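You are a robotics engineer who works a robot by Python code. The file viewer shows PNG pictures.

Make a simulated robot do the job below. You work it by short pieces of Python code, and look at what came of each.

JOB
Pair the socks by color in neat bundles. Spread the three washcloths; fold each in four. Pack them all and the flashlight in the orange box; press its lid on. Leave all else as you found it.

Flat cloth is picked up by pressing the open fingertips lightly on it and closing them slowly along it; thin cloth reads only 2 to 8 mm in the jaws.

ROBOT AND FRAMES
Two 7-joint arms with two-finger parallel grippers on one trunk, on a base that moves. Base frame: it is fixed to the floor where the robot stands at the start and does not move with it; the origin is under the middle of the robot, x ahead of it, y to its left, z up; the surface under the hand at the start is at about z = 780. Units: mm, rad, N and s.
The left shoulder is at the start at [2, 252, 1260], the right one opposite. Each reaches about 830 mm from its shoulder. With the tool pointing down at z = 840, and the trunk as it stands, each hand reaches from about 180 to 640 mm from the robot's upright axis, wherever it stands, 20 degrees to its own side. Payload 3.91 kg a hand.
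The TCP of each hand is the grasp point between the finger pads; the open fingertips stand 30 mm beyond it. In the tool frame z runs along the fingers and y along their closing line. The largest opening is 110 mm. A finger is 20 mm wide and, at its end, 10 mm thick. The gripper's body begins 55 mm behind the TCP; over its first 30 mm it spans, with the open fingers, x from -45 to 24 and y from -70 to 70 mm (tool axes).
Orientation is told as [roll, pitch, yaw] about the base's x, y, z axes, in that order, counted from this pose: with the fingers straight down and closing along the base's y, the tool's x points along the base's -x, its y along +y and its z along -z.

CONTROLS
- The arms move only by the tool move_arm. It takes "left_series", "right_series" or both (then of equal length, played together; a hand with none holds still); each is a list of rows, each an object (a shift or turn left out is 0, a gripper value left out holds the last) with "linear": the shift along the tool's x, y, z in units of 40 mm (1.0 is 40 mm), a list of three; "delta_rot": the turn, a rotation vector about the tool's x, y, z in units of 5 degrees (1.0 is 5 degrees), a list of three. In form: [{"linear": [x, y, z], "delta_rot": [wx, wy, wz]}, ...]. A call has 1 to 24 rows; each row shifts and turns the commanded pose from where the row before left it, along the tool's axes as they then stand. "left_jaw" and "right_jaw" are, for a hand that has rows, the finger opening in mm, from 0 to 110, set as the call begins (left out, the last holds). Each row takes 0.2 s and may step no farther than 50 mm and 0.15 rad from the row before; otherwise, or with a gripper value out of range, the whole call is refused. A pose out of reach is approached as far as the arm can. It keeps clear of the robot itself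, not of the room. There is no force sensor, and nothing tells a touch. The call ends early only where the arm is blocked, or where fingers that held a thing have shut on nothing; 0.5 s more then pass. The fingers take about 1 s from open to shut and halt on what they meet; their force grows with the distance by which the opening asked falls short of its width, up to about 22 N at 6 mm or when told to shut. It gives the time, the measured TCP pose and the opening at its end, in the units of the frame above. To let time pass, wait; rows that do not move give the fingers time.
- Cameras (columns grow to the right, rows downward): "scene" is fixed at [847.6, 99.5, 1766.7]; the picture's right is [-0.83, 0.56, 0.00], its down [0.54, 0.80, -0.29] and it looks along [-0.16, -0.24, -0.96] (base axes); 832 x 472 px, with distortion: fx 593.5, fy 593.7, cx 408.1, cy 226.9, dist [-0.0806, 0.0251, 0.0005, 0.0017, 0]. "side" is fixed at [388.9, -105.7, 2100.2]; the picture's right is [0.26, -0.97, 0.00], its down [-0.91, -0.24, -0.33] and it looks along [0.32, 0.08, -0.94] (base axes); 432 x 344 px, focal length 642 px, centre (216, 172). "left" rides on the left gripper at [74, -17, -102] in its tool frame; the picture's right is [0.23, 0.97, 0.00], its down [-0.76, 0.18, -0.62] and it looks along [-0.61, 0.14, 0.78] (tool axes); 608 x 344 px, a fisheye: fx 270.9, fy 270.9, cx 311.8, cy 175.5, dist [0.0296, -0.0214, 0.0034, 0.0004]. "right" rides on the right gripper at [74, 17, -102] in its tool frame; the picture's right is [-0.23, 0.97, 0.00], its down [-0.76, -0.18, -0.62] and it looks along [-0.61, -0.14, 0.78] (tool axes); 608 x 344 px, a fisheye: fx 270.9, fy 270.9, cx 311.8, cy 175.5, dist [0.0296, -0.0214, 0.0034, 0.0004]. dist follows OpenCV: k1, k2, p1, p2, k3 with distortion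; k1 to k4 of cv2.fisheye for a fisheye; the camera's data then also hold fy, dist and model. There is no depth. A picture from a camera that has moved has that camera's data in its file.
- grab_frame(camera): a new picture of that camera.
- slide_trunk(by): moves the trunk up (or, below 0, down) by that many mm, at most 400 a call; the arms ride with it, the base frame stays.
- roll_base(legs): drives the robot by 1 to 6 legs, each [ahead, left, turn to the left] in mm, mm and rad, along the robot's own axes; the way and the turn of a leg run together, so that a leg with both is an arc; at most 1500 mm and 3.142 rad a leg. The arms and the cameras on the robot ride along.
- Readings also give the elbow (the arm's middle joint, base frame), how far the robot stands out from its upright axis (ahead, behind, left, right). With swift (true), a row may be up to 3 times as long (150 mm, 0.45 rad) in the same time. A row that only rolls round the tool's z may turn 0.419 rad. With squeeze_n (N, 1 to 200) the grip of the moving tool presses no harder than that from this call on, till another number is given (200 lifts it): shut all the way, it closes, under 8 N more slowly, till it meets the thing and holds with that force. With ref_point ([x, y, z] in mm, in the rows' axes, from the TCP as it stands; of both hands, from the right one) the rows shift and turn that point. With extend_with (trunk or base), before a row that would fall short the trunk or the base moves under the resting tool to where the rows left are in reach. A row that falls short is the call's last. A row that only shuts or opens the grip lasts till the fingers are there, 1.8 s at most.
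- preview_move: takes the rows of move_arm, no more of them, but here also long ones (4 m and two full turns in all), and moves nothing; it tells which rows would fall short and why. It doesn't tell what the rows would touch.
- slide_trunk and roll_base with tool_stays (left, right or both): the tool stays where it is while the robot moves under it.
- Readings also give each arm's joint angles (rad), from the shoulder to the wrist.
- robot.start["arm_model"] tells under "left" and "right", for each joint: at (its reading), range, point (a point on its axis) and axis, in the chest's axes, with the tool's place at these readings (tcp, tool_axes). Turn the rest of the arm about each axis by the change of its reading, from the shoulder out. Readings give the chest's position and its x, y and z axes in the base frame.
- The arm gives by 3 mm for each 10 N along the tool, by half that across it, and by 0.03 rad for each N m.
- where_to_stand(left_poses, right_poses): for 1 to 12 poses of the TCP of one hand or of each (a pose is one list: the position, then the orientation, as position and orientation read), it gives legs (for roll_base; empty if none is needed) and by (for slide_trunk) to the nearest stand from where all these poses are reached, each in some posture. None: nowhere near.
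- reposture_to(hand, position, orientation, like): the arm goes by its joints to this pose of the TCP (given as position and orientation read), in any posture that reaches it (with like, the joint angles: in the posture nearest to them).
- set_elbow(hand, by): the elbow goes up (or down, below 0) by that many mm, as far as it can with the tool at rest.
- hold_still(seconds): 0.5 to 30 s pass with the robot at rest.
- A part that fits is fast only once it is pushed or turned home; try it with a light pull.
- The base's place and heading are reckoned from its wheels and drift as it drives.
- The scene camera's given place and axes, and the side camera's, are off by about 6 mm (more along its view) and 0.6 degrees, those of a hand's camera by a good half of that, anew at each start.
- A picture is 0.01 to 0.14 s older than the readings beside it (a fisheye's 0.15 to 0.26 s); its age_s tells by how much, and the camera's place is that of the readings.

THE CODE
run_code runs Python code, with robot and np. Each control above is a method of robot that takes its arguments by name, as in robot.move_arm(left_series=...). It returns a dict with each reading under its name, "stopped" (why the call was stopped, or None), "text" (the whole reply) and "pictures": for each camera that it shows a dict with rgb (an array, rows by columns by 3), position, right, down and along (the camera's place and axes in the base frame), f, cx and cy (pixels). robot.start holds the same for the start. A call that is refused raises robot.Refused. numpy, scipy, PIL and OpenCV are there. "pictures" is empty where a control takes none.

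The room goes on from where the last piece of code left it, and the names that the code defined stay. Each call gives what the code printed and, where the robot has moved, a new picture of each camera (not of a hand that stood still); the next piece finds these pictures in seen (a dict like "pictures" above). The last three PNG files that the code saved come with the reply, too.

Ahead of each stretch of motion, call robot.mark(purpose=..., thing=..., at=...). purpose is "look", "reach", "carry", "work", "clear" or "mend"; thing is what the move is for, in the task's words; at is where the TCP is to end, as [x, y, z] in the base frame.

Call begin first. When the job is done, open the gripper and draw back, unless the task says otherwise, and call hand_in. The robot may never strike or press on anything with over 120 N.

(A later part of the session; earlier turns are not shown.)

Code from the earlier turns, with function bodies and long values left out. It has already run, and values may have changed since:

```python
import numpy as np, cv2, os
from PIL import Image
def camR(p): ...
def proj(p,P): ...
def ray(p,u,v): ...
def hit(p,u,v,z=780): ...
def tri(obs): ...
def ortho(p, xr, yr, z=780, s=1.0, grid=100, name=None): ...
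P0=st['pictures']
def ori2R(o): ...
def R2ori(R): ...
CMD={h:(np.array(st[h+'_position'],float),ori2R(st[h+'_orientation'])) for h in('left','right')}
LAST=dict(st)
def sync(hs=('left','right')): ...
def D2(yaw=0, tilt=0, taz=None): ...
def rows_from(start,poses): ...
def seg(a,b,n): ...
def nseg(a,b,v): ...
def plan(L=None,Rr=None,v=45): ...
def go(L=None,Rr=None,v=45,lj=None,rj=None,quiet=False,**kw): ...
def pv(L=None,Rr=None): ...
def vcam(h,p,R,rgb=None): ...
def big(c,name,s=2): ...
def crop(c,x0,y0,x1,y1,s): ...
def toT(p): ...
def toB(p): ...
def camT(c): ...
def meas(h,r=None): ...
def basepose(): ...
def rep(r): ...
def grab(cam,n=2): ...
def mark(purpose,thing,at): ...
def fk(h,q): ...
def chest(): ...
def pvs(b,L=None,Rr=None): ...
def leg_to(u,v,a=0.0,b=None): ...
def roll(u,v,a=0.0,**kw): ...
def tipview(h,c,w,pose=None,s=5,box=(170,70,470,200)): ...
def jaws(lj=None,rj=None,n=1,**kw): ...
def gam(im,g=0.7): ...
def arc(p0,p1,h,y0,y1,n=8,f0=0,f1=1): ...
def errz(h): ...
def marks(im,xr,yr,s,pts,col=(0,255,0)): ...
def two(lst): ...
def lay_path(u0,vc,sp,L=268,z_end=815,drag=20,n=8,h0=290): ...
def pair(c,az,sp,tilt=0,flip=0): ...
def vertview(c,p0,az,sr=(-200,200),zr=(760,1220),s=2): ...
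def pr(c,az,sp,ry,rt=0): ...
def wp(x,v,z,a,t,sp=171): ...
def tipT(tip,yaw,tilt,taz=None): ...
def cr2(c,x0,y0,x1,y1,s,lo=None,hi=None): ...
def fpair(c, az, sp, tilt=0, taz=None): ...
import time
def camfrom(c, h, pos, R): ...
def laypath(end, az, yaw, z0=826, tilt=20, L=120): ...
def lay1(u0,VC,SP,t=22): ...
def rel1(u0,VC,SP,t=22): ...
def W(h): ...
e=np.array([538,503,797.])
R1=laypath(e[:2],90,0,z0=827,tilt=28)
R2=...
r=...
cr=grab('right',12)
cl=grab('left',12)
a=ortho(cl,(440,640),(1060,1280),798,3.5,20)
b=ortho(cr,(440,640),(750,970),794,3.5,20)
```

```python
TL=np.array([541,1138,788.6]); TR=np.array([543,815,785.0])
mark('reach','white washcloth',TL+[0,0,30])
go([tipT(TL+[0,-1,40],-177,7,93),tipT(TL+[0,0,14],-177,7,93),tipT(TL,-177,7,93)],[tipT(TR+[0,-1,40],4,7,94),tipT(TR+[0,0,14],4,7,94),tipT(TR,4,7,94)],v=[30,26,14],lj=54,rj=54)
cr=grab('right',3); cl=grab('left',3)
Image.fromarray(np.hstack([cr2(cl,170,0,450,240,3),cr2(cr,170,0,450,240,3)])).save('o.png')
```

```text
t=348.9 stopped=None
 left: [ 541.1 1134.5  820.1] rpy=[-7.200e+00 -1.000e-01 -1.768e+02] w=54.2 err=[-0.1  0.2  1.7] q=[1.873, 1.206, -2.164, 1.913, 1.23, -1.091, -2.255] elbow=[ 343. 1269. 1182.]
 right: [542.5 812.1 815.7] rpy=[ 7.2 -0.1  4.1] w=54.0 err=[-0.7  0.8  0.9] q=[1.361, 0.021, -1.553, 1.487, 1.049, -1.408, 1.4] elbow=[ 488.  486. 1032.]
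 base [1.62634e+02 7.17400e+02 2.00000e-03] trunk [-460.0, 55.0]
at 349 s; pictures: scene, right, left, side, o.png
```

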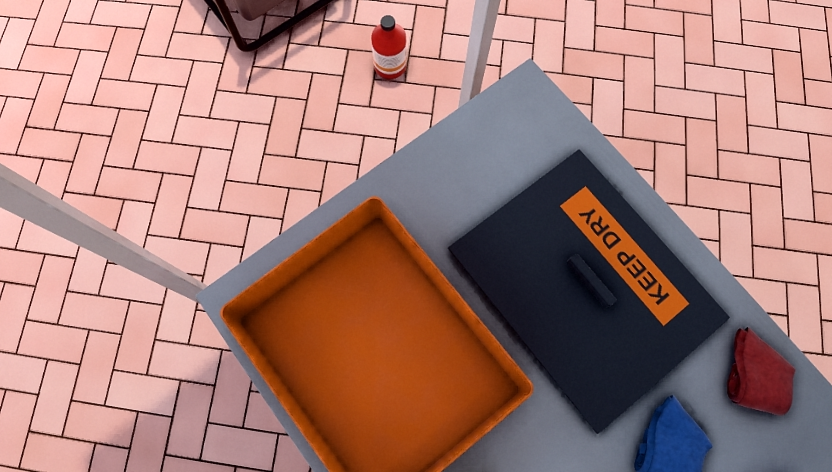

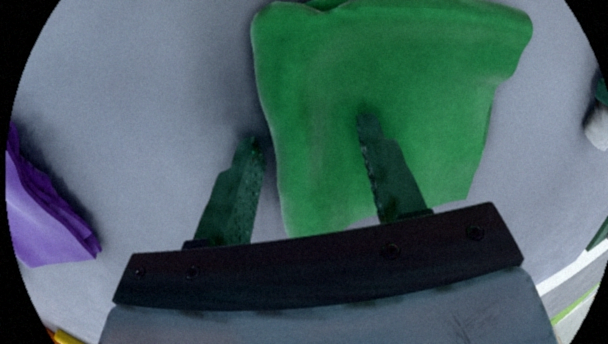

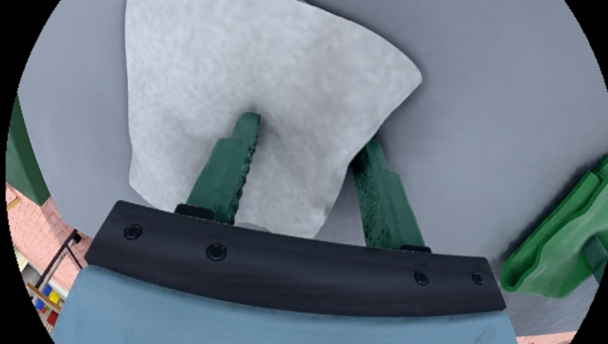

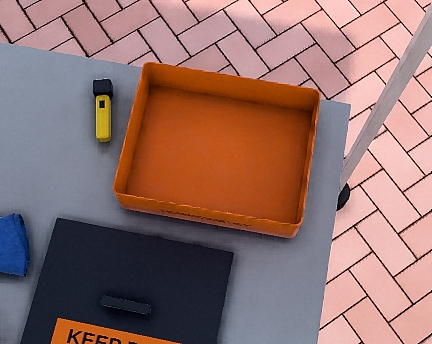

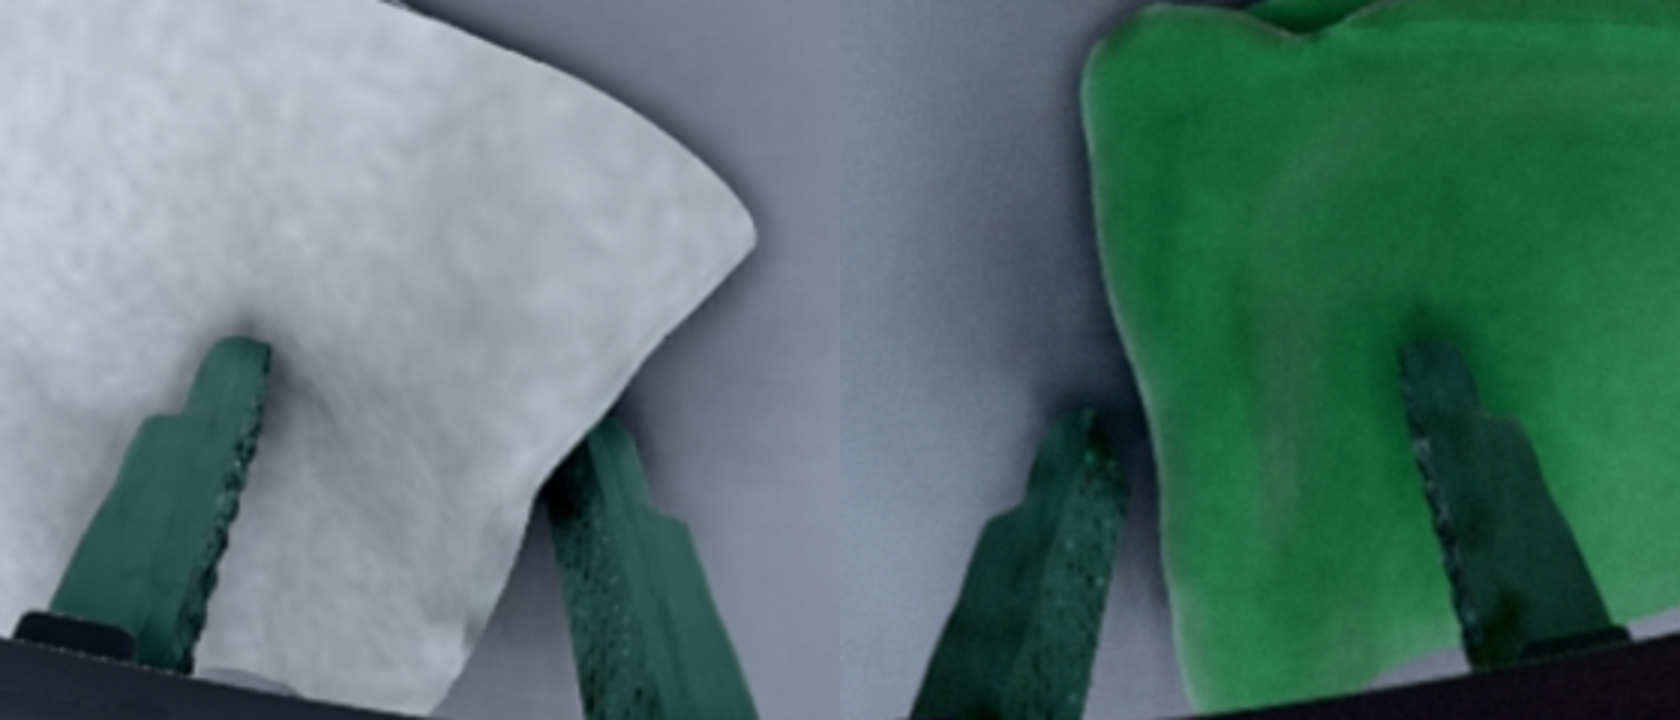

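```python
c_b=grab('left',8)
Image.fromarray(np.rot90(gam(cr2(c_b,490,140,608,310,6),0.55),1).copy()).save('l.png')
mark('carry','white washcloth',TL+[0,0,30]); jaws(0,0)
cr=grab('right',3); cl=grab('left',3)
Image.fromarray(np.hstack([cr2(cl,170,0,450,240,3),cr2(cr,170,0,450,240,3)])).save('o.png')
```

```text
t=350.6 stopped=None
 left: [ 541.2 1135.2  821.5] rpy=[  -7.     0.2 -177. ] w=10.8 err=[-0.   0.9  3.1] q=[1.873, 1.213, -2.161, 1.916, 1.227, -1.089, -2.262] elbow=[ 341. 1271. 1182.]
 right: [541.6 812.9 817.2] rpy=[7.5 0.  4.1] w=11.5 err=[-1.7  1.5  2.4] q=[1.374, 0.023, -1.564, 1.491, 1.065, -1.396, 1.405] elbow=[ 490.  486. 1035.]
 base [1.62634e+02 7.17400e+02 2.00000e-03] trunk [-460.0, 55.0]
at 351 s; pictures: scene, right, left, side, l.png, o.png
```

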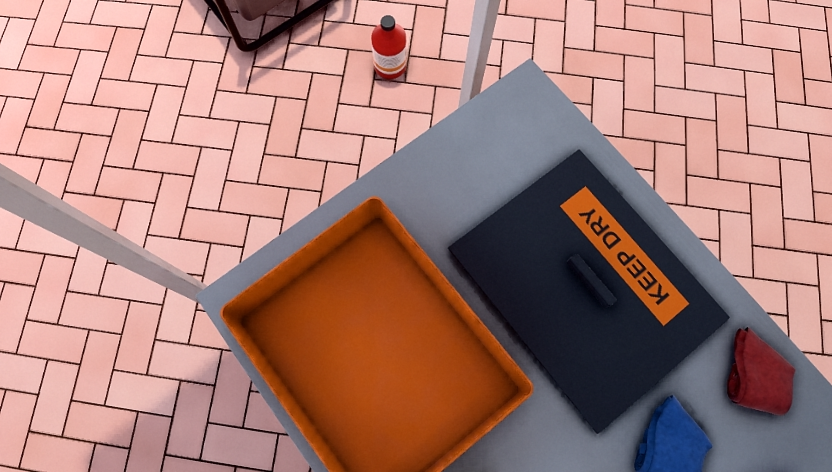

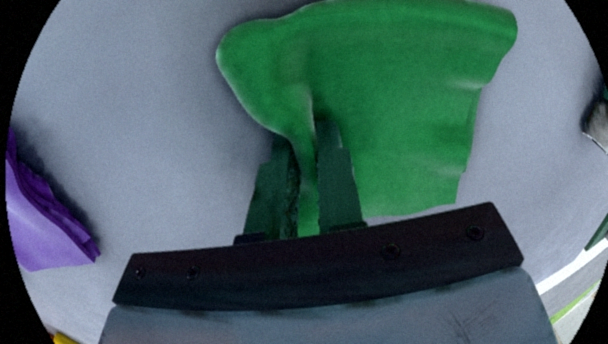

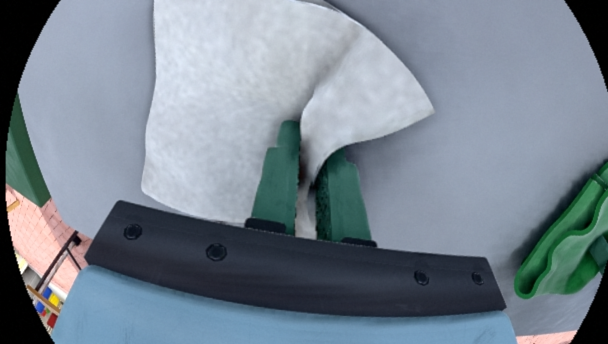

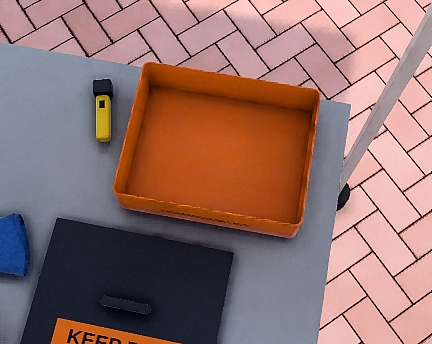

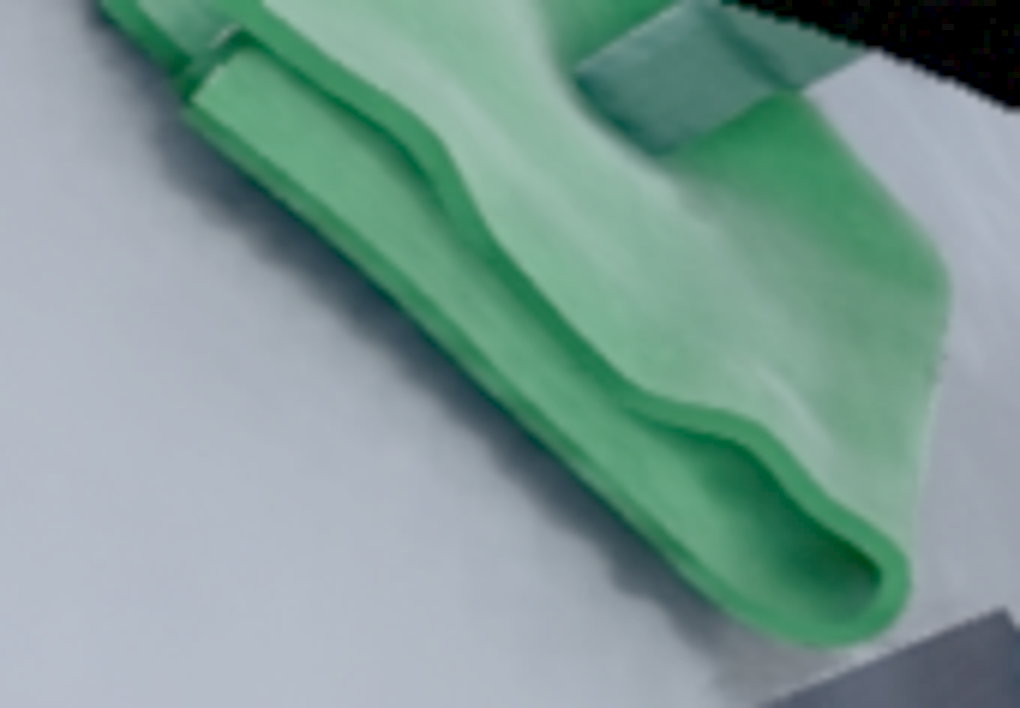

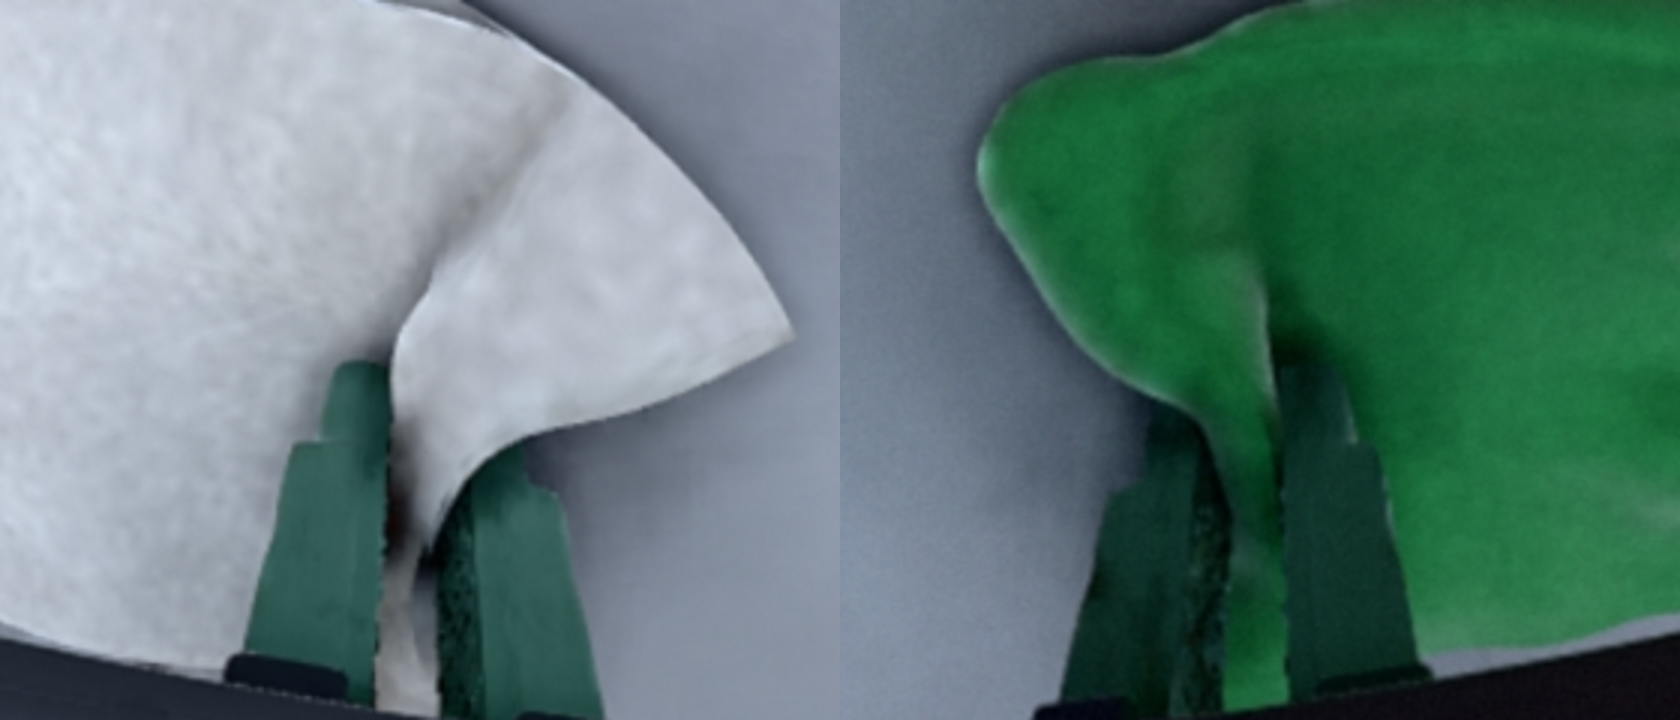

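```python
L=[tipT(TL+[0,6,40],-177,6,93),tipT(TL+[0,22,90],-178,3,93),tipT(TL+[5,20,135],-178,0),tipT(TL+[20,-25,175],-172,0)]
Rr=[tipT(TR+[0,6,40],4,6,94),tipT(TR+[0,22,90],3,3,94),tipT(TR+[5,20,135],2,0),tipT(TR+[15,5,178],6,0)]
mark('carry','white washcloth',L[-1][0])
go(L,Rr,v=24); time.sleep(1.0)
cr=grab('right',4); cl=grab('left',4); big(cl,'l.png'); big(cr,'r.png')
```

```text
t=353.1 stopped=None
 left: [ 560.5 1113.3  994. ] rpy=[ 0.000e+00 -1.000e-01 -1.719e+02] w=10.1 err=[-0.5  0.3  0.4] q=[2.133, 1.335, -1.894, 2.033, 1.576, -1.461, -2.314] elbow=[ 307. 1285. 1218.]
 right: [557.2 821.1 993.2] rpy=[-0.1  0.2  5.8] w=9.8 err=[-0.8  1.1  0.2] q=[1.649, -0.082, -1.361, 1.524, 1.304, -1.784, 1.45] elbow=[ 523.  520. 1127.]
 base [1.62634e+02 7.17400e+02 2.00000e-03] trunk [-460.0, 55.0]
at 355 s; pictures: scene, right, left, side, l.png, r.png
```

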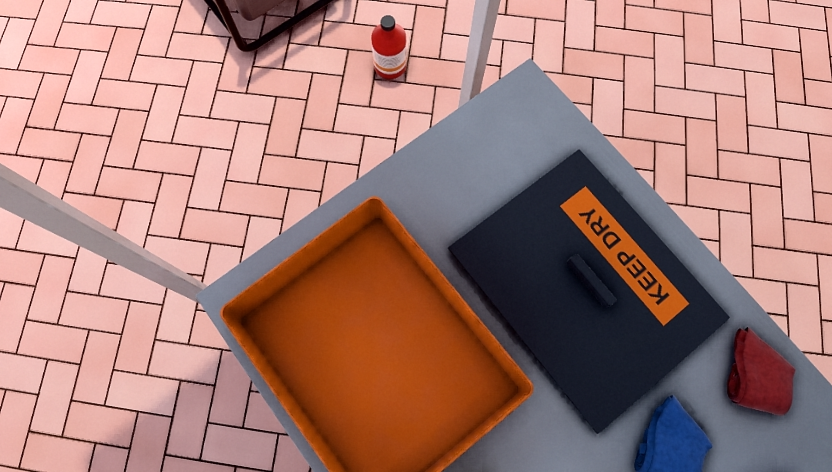

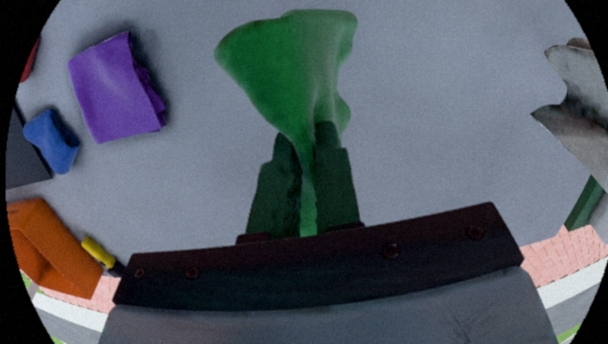

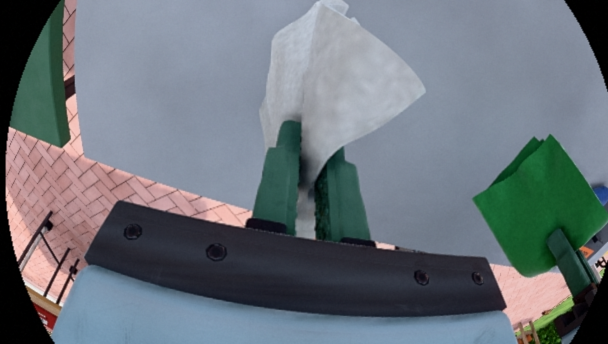

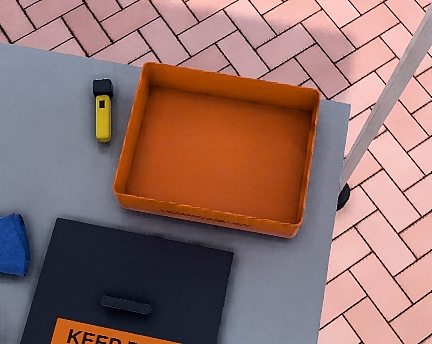

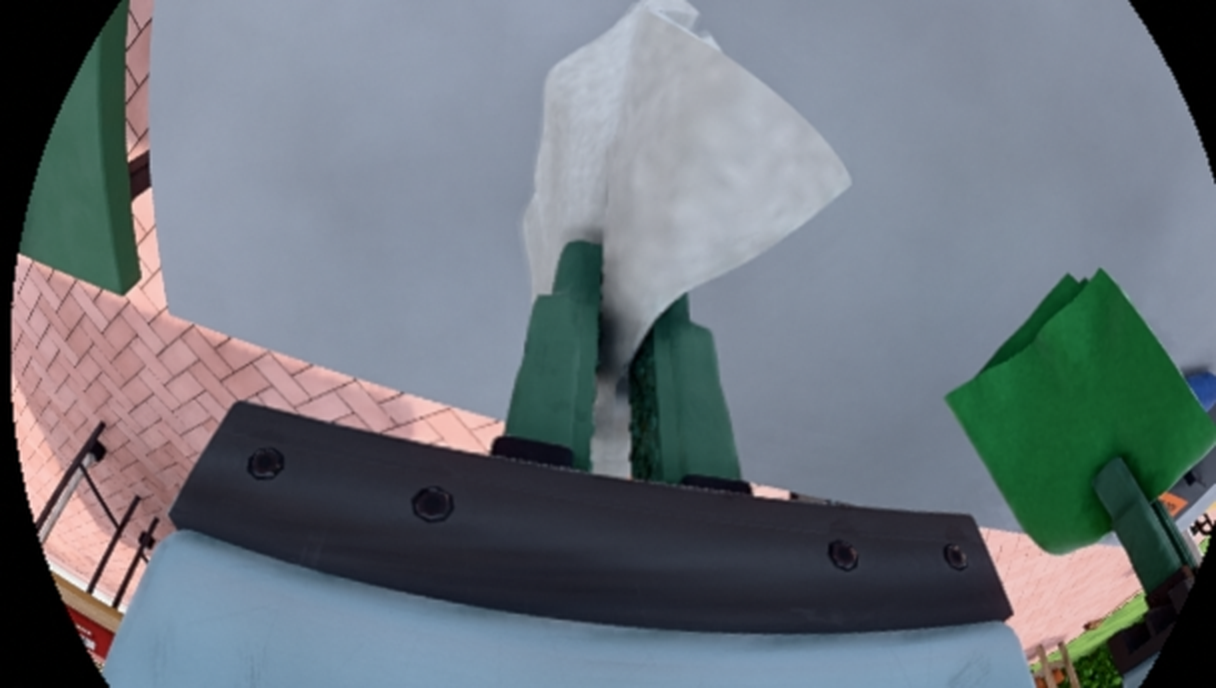

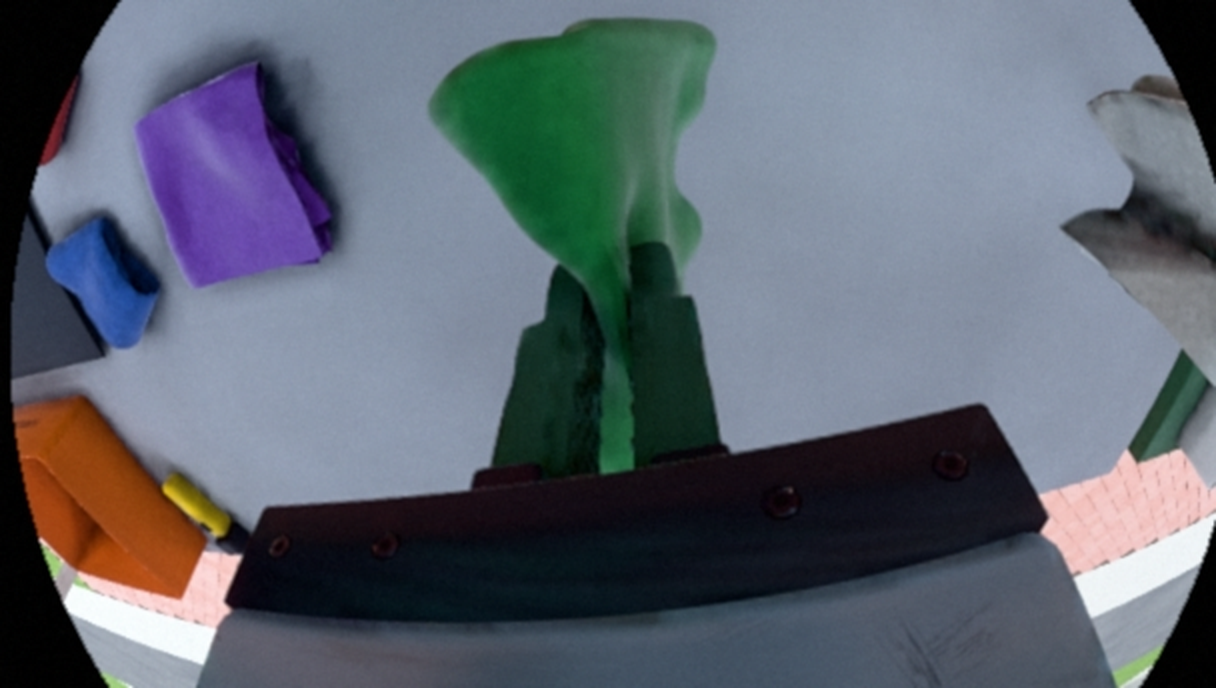

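```python
sc=grab('scene',4); sd=grab('side',4)
big(sc,'l.png',2); big(sd,'r.png',3)
for z in (790,800,810): print('lid corner',z,hit(cr,52,177.5,z).round(0), hit(sc,597,433,z).round(0), hit(sd,57.5,218.5,z).round(0))
print(tri([(sc,597,433),(sd,57.5,218.5)]))
```

```text
lid corner 790 [658. 256. 790.] [644. 270. 790.] [661. 270. 790.]
lid corner 800 [652. 275. 800.] [646. 268. 800.] [659. 267. 800.]
lid corner 810 [646. 294. 810.] [648. 265. 810.] [657. 264. 810.]
(array([652.5, 259.8, 828.7]), [1.3, 1.3])
at 356 s; pictures: l.png, r.png
```

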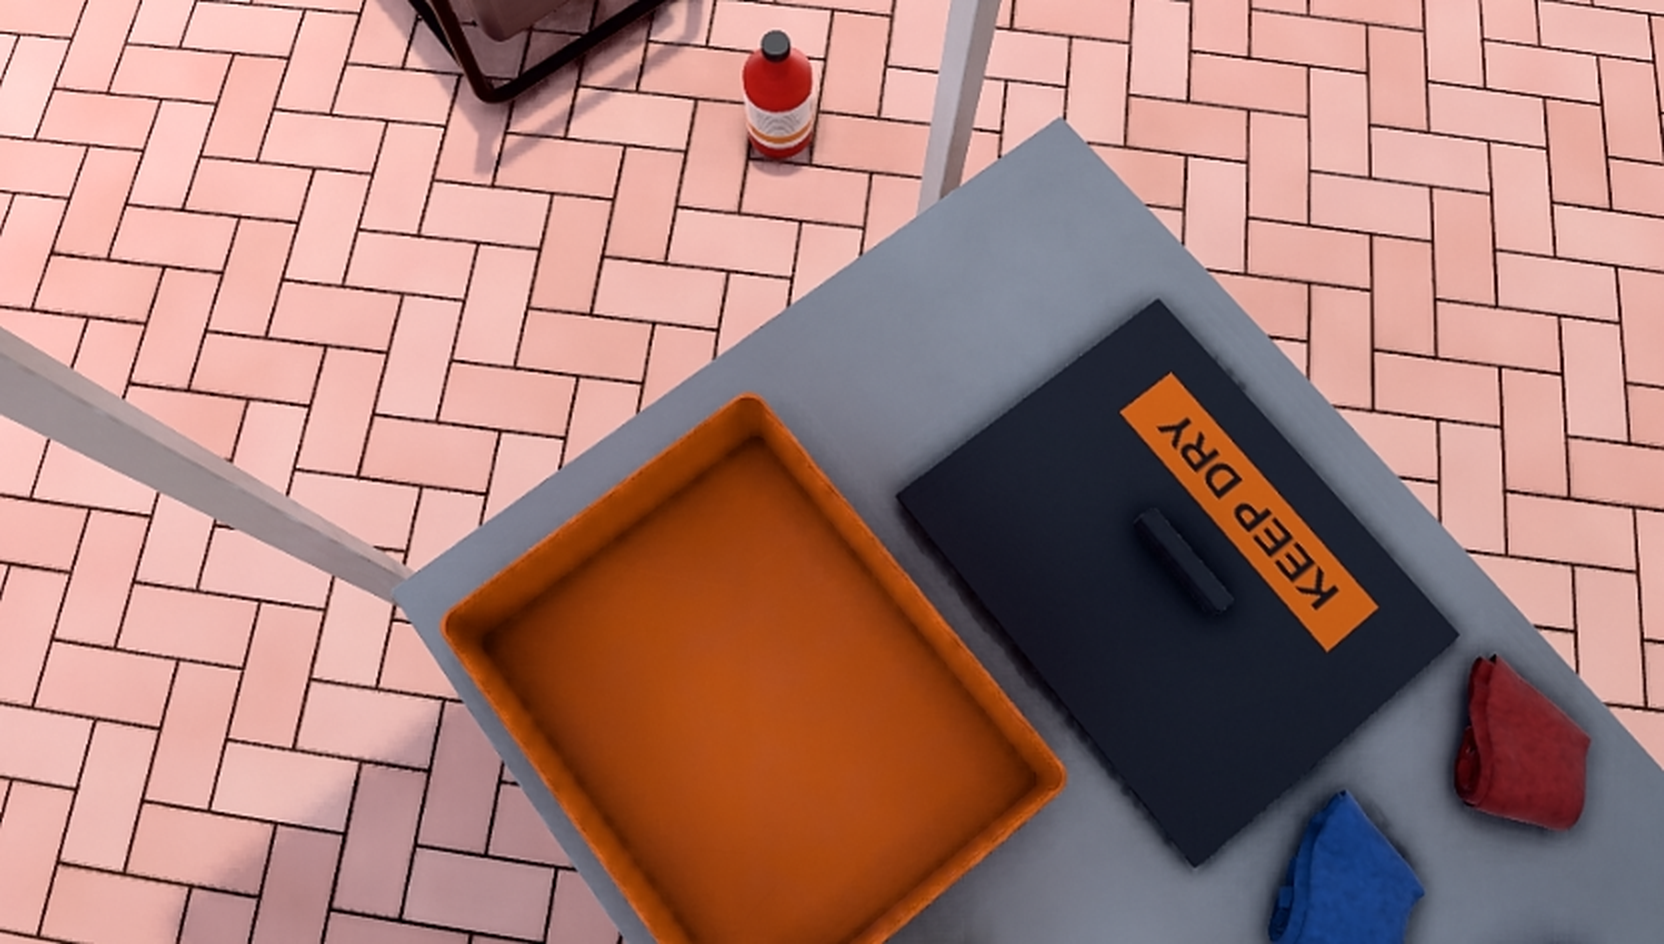

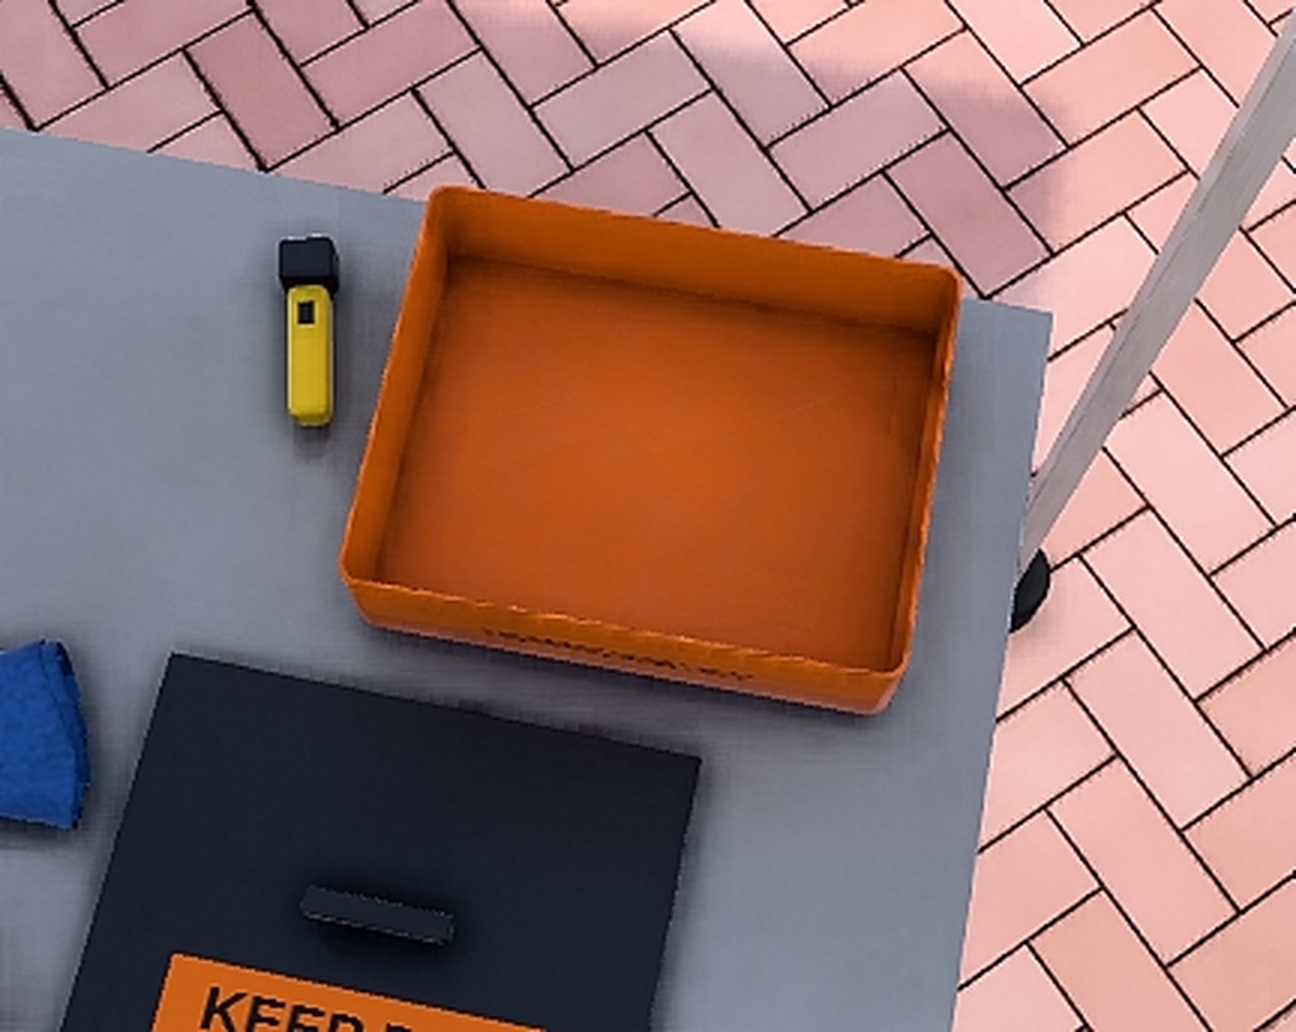

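```python
print(P0.keys())
big(P0['right'],'r.png',2); big(P0['left'],'l.png',2)
print('foot',hit(sd,341,197,0))
for z in (0,400,780,1100,1300): print(z,'p1',hit(sc,468,100,z).round(0),hit(sc,486,5,z).round(0),'p2',hit(sc,198,290,z).round(0),hit(sc,5,185,z).round(0),'sd',hit(sd,345,180,z).round(0),hit(sd,428,25,z).round(0))
```

```text
dict_keys(['scene', 'right', 'left', 'side'])
foot [1096.11520465 -418.04067761    0.        ]
0 p1 [ 108. -599.    0.] [-182. -855.    0.] p2 [1165. -595.    0.] [ 1506. -1287.     0.] sd [1160. -423.    0.] [1833. -646.    0.]
400 p1 [ 277. -452.  400.] [  52. -650.  400.] p2 [1094. -449.  400.] [1358. -984.  400.] sd [1012. -367.  400.] [1557. -547.  400.]
780 p1 [ 437. -312.  780.] [ 275. -455.  780.] p2 [1027. -310.  780.] [1217. -697.  780.] sd [ 871. -313.  780.] [1294. -454.  780.]
1100 p1 [ 571. -194. 1100.] [ 462. -291. 1100.] p2 [ 970. -193. 1100.] [1099. -454. 1100.] sd [ 753. -268. 1100.] [1073. -375. 1100.]
1300 p1 [ 655. -121. 1300.] [ 579. -188. 1300.] p2 [ 935. -120. 1300.] [1025. -303. 1300.] sd [ 678. -240. 1300.] [ 935. -325. 1300.]
at 356 s; pictures: r.png, l.png
```

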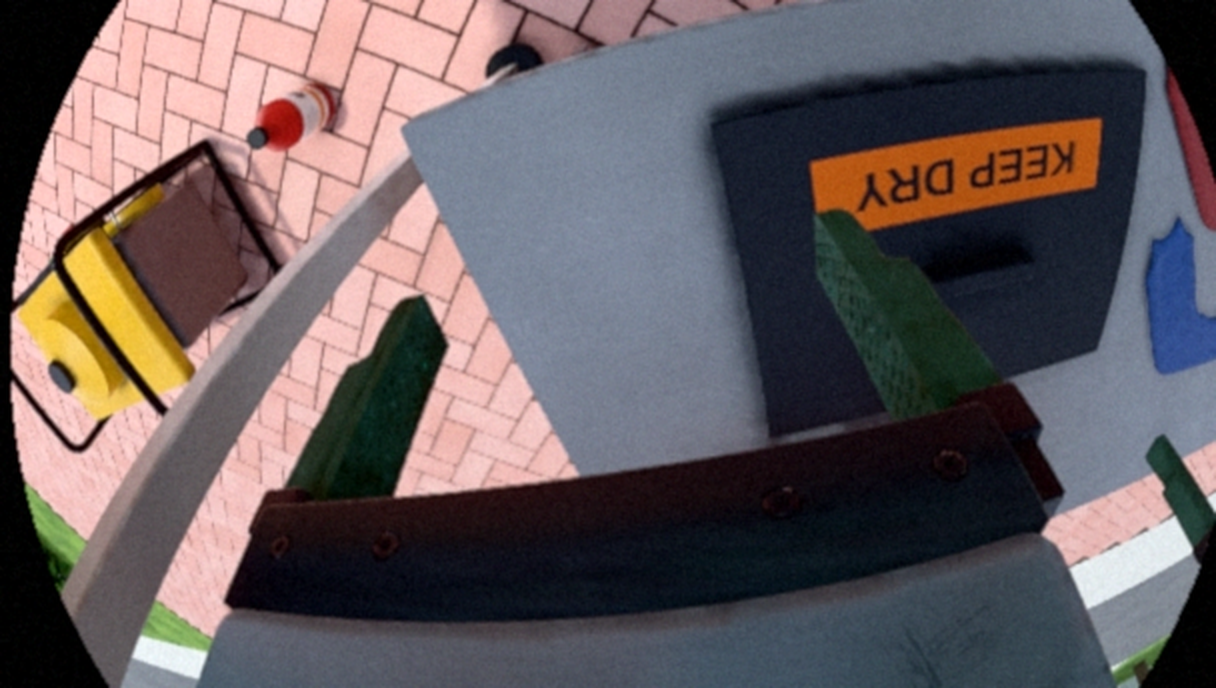

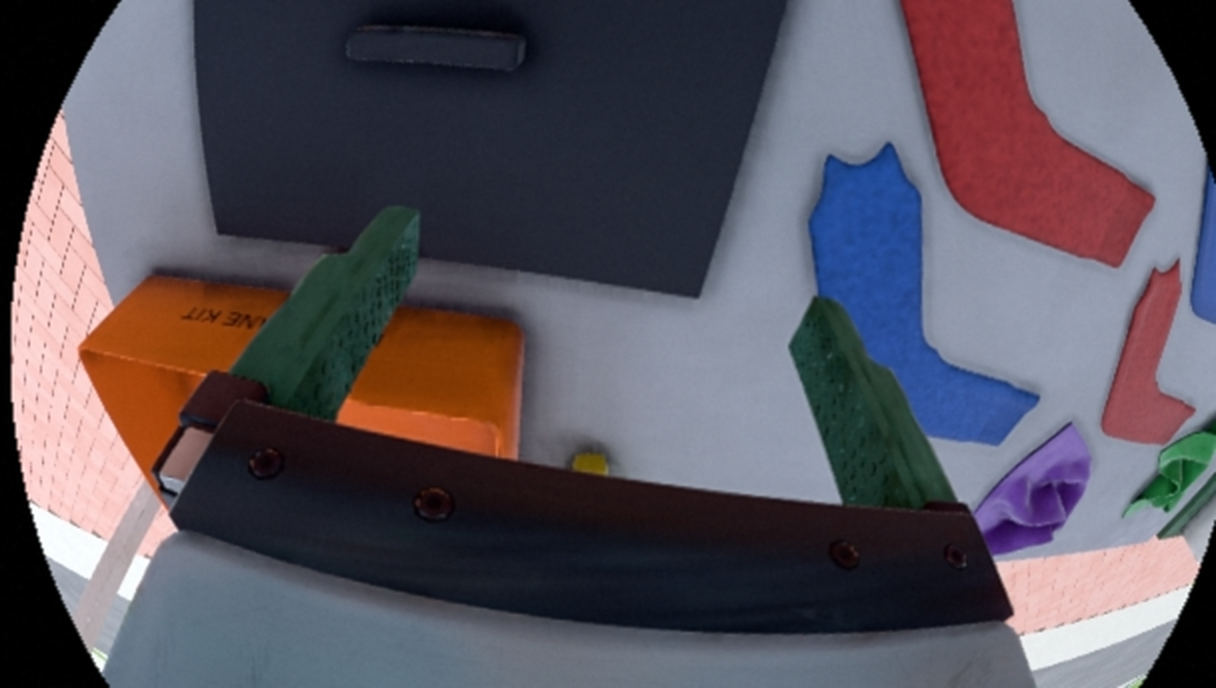

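```python
p0r=camT(P0['right'])
print(p0r['position'])
print('foot',hit(p0r,257,32,10))
# plane intersection of the pole's centre line seen from two cameras
def plane(c,a,b):
    n=np.cross(ray(c,*a),ray(c,*b)); n/=np.linalg.norm(n); return n,n@np.array(c['position'])
n1,d1=plane(p0r,(195,92),(60,300)); n2,d2=plane(sc,(468,100),(486,5))
for z in (0,400,800,1000,1200,1400):
    print(z,np.linalg.solve(np.array([n1,n2,[0,0,1]]),[d1,d2,z]).round(0))
print({k:v for k,v in LAST.items() if 'out' in k or 'stand' in k or 'extent' in k})
print([k for k in LAST])
```

```text
[ 252.7018524  -138.82166182 1128.9       ]
foot [ 340.55864687 -401.26387905   10.        ]
0 [ 332. -401.    0.]
400 [ 341. -395.  400.]
800 [ 349. -389.  800.]
1000 [ 354. -386. 1000.]
1200 [ 358. -383. 1200.]
1400 [ 362. -380. 1400.]
{'stands out': [500.0, 280.0, 640.0, 310.0], "left joints allow a turn about the tool's z of": [0.698, -5.236], "right joints allow a turn about the tool's z of": [1.571, -4.363], 'right hand out of reach, approached as far as the arm can': 'row 5 (row 5: joint 4 at its end (1 is at the shoulder); short by 8.0 mm and 0.0 rad)'}
['stopped', 'text', 'time', 'left_position', 'left_orientation', 'left_grip_width', 'left_joint angles', 'left_elbow', 'right_position', 'right_orientation', 'right_grip_width', 'right_joint angles', 'right_elbow', 'trunk travel left (down, up)', 'robot x, y, heading', 'stands out', 'chest position', 'chest axes', 'pictures', 'arm_model', "left joints allow a turn about the tool's z of", "right joints allow a turn about the tool's z of", 'right hand out of reach, approached as far as the arm can', 'stopped in leg 1']
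at 356 s; pictures: none, as the robot has not moved
```

```python
def boxlay(u0,v0,yaw,az=0,t0=32,t1=18,z0=800):
    d=np.array([np.cos(np.radians(az)),np.sin(np.radians(az)),0]); e=np.array([u0,v0,0.])
    P=[(108,270,t0),(112,150,t0),(110,118,t0),(92,95,t0-2),(67,71,t0-4),(42,47,(t0+t1)/2),(18,23,t1+3),(0,0,t1)]
    return [tipT(e+d*a+[0,0,z0+h],yaw,t,az) for a,h,t in P]
for bu,bv,u0,t0,t1 in ((205,85,855,32,18),(205,85,855,42,26),(205,85,835,38,22),(220,85,850,40,24),(220,85,835,36,20)):
    print(bu,bv,u0,t0,t1)
    L=[tipT([bu+450,bv+120,1075],-90,20,0)]+boxlay(u0,38,-90,0,t0,t1)
    Rr=[tipT([bu+450,bv-100,1075],90,20,0)]+boxlay(855,-118,90,0,t0,t1)
    pvs((bu,bv),L,Rr)
print(LAST['chest position'],LAST['chest axes'])
```

```text
205 85 855 32 18
left hand would fall short: row 2, 3, 4, 5, 6, 7, 8, 9 (row 2: the arm is stretched; short by 37.0 mm and 0.017 rad; the last pose is in reach with the trunk moved by -150.0 mm; with extend_with the robot looks for a place from which the rows are in reach)
205 85 855 42 26
left hand would fall short: row 2, 3, 4, 5 (row 2: the arm would meet the robot's body; short by 6.0 mm and 0.0 rad; the last pose is in reach with the trunk moved by -150.0 mm; with extend_with the robot looks for a place from which the rows are in reach)
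205 85 835 38 22
left hand would fall short: row 3, 4 (row 3: the arm would meet the robot's body; short by 40.0 mm and 0.0 rad; the last pose is in reach with the trunk moved by -150.0 mm; with extend_with the robot looks for a place from which the rows are in reach)
220 85 850 40 24
left hand would fall short: row 4 (row 4: the arm would meet the robot's body; short by 29.0 mm and 0.0 rad; the last pose is in reach with the trunk moved by -150.0 mm; with extend_with the robot looks for a place from which the rows are in reach)
220 85 835 36 20
every row is in reach
[142.3, 724.5, 1210.2] [[0.9438, 0.0552, -0.3258], [-0.0583, 0.9983, 0.0001], [0.3252, 0.0189, 0.9455]]
at 356 s; pictures: scene, side
```

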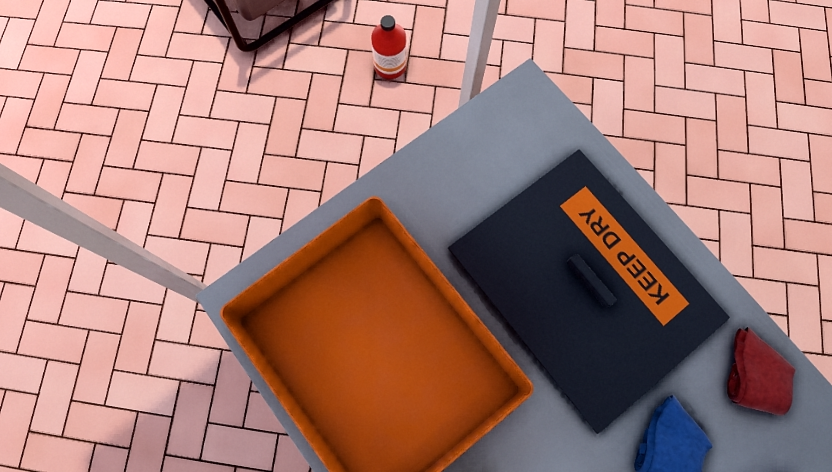

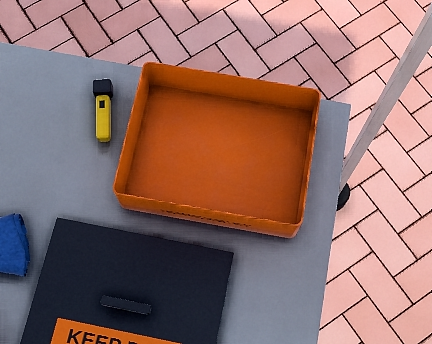

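```python
b=basepose()
L=[tipT([585,b[1]+270,1020],-135,8,0),tipT([b[0]+450,b[1]+120,1078],-90,20,0)]
Rr=[tipT([582,b[1]+10,1020],45,8,0),tipT([b[0]+450,b[1]-100,1078],90,20,0)]
r=pv(L,Rr)
if 'every row' in r['text']:
    mark('carry','green washcloth',Rr[-1][0]); go(L,Rr,v=32)
    print(LAST['stands out'])
cr=grab('right',2); cl=grab('left',2); big(cl,'l.png',1.5); big(cr,'r.png',1.5)
```

```text
every row is in reach
t=359.6 stopped=None
 left: [ 602.3  838.3 1105.5] rpy=[ 20.2  -0.1 -90. ] w=10.1 err=[-0.   0.9 -0.7] q=[2.309, 0.627, -1.756, 2.115, 1.527, -1.415, -0.082] elbow=[ 469. 1138. 1310.]
 right: [ 602.3  618.2 1106. ] rpy=[-20.2   0.2  90. ] w=9.6 err=[-0.1  0.8 -0.2] q=[2.004, 0.546, -1.415, 2.077, 1.391, -1.698, -0.066] elbow=[ 501.  316. 1237.]
 base [1.62534e+02 7.17406e+02 2.00000e-03] trunk [-460.0, 55.0]
[480.0, 280.0, 490.0, 460.0]
at 360 s; pictures: scene, right, left, side, l.png, r.png
```

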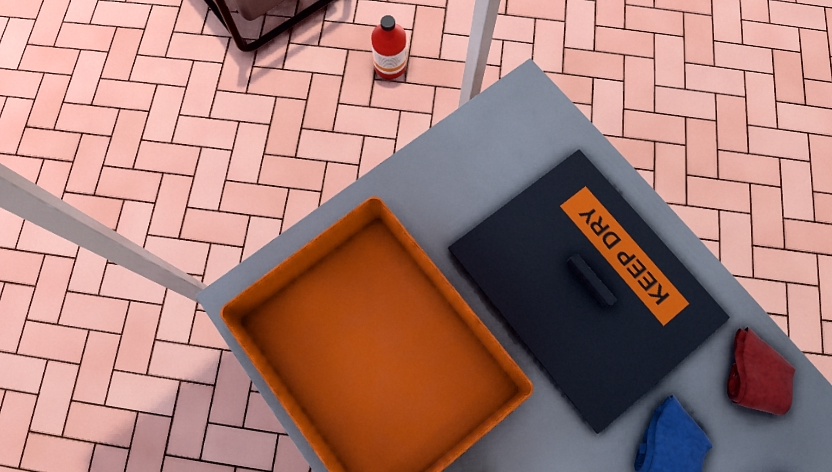

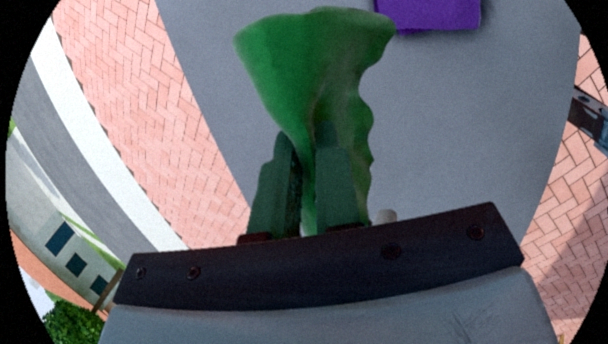

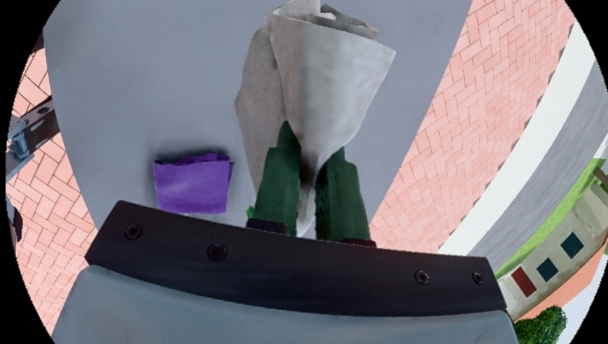

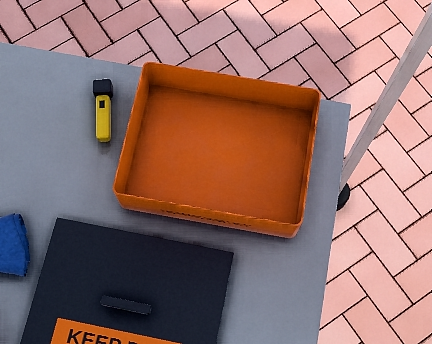

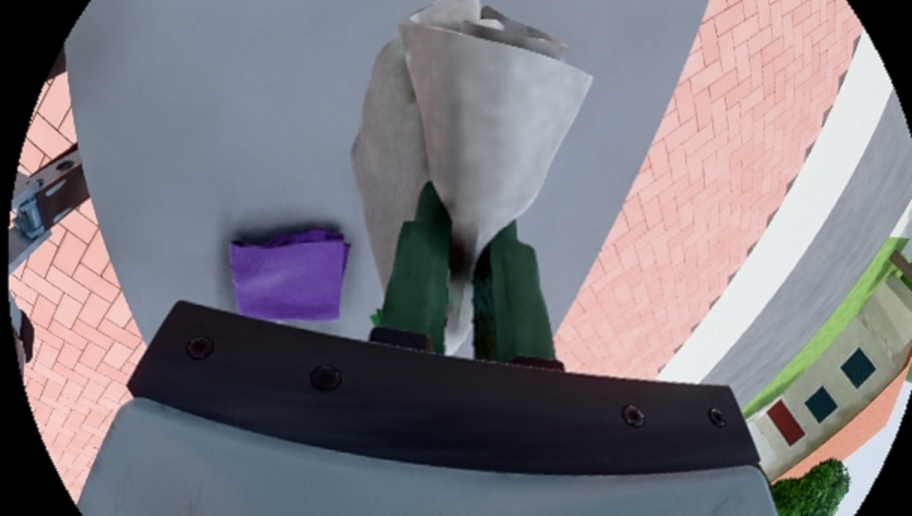

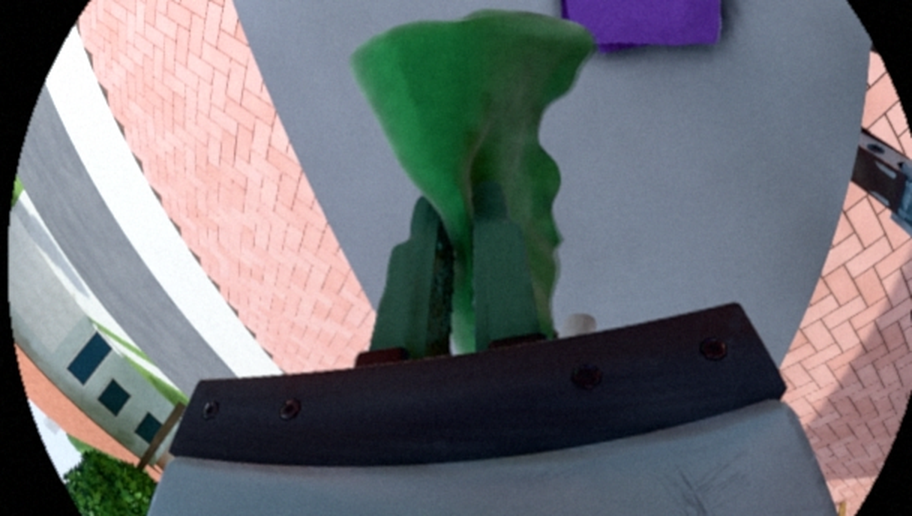

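```python
mark('carry','green washcloth',[655,-25,1106])
r=roll(213,66)
print(LAST['stands out'])
cr=grab('right',3); cl=grab('left',3); big(cl,'l.png',2); big(cr,'r.png',2)
```

```text
leg [  49.81 -651.46   -0.  ] took 7.099999999999966
t=366.7 stopped=None
 left: [ 651.2  194.  1105.4] rpy=[ 20.2  -0.2 -90.1] w=10.1 err=[0. 0. 0.] q=[2.309, 0.627, -1.756, 2.115, 1.527, -1.415, -0.082] elbow=[ 518.  494. 1310.]
 right: [ 650.5  -26.  1105.9] rpy=[-20.2   0.2  89.7] w=9.6 err=[0. 0. 0.] q=[2.004, 0.546, -1.415, 2.077, 1.391, -1.698, -0.066] elbow=[ 549. -329. 1237.]
 base [2.10728e+02 7.17110e+01 1.00000e-03] trunk [-459.0, 56.0]
[480.0, 280.0, 490.0, 460.0]
at 368 s; pictures: scene, right, left, side, l.png, r.png
```

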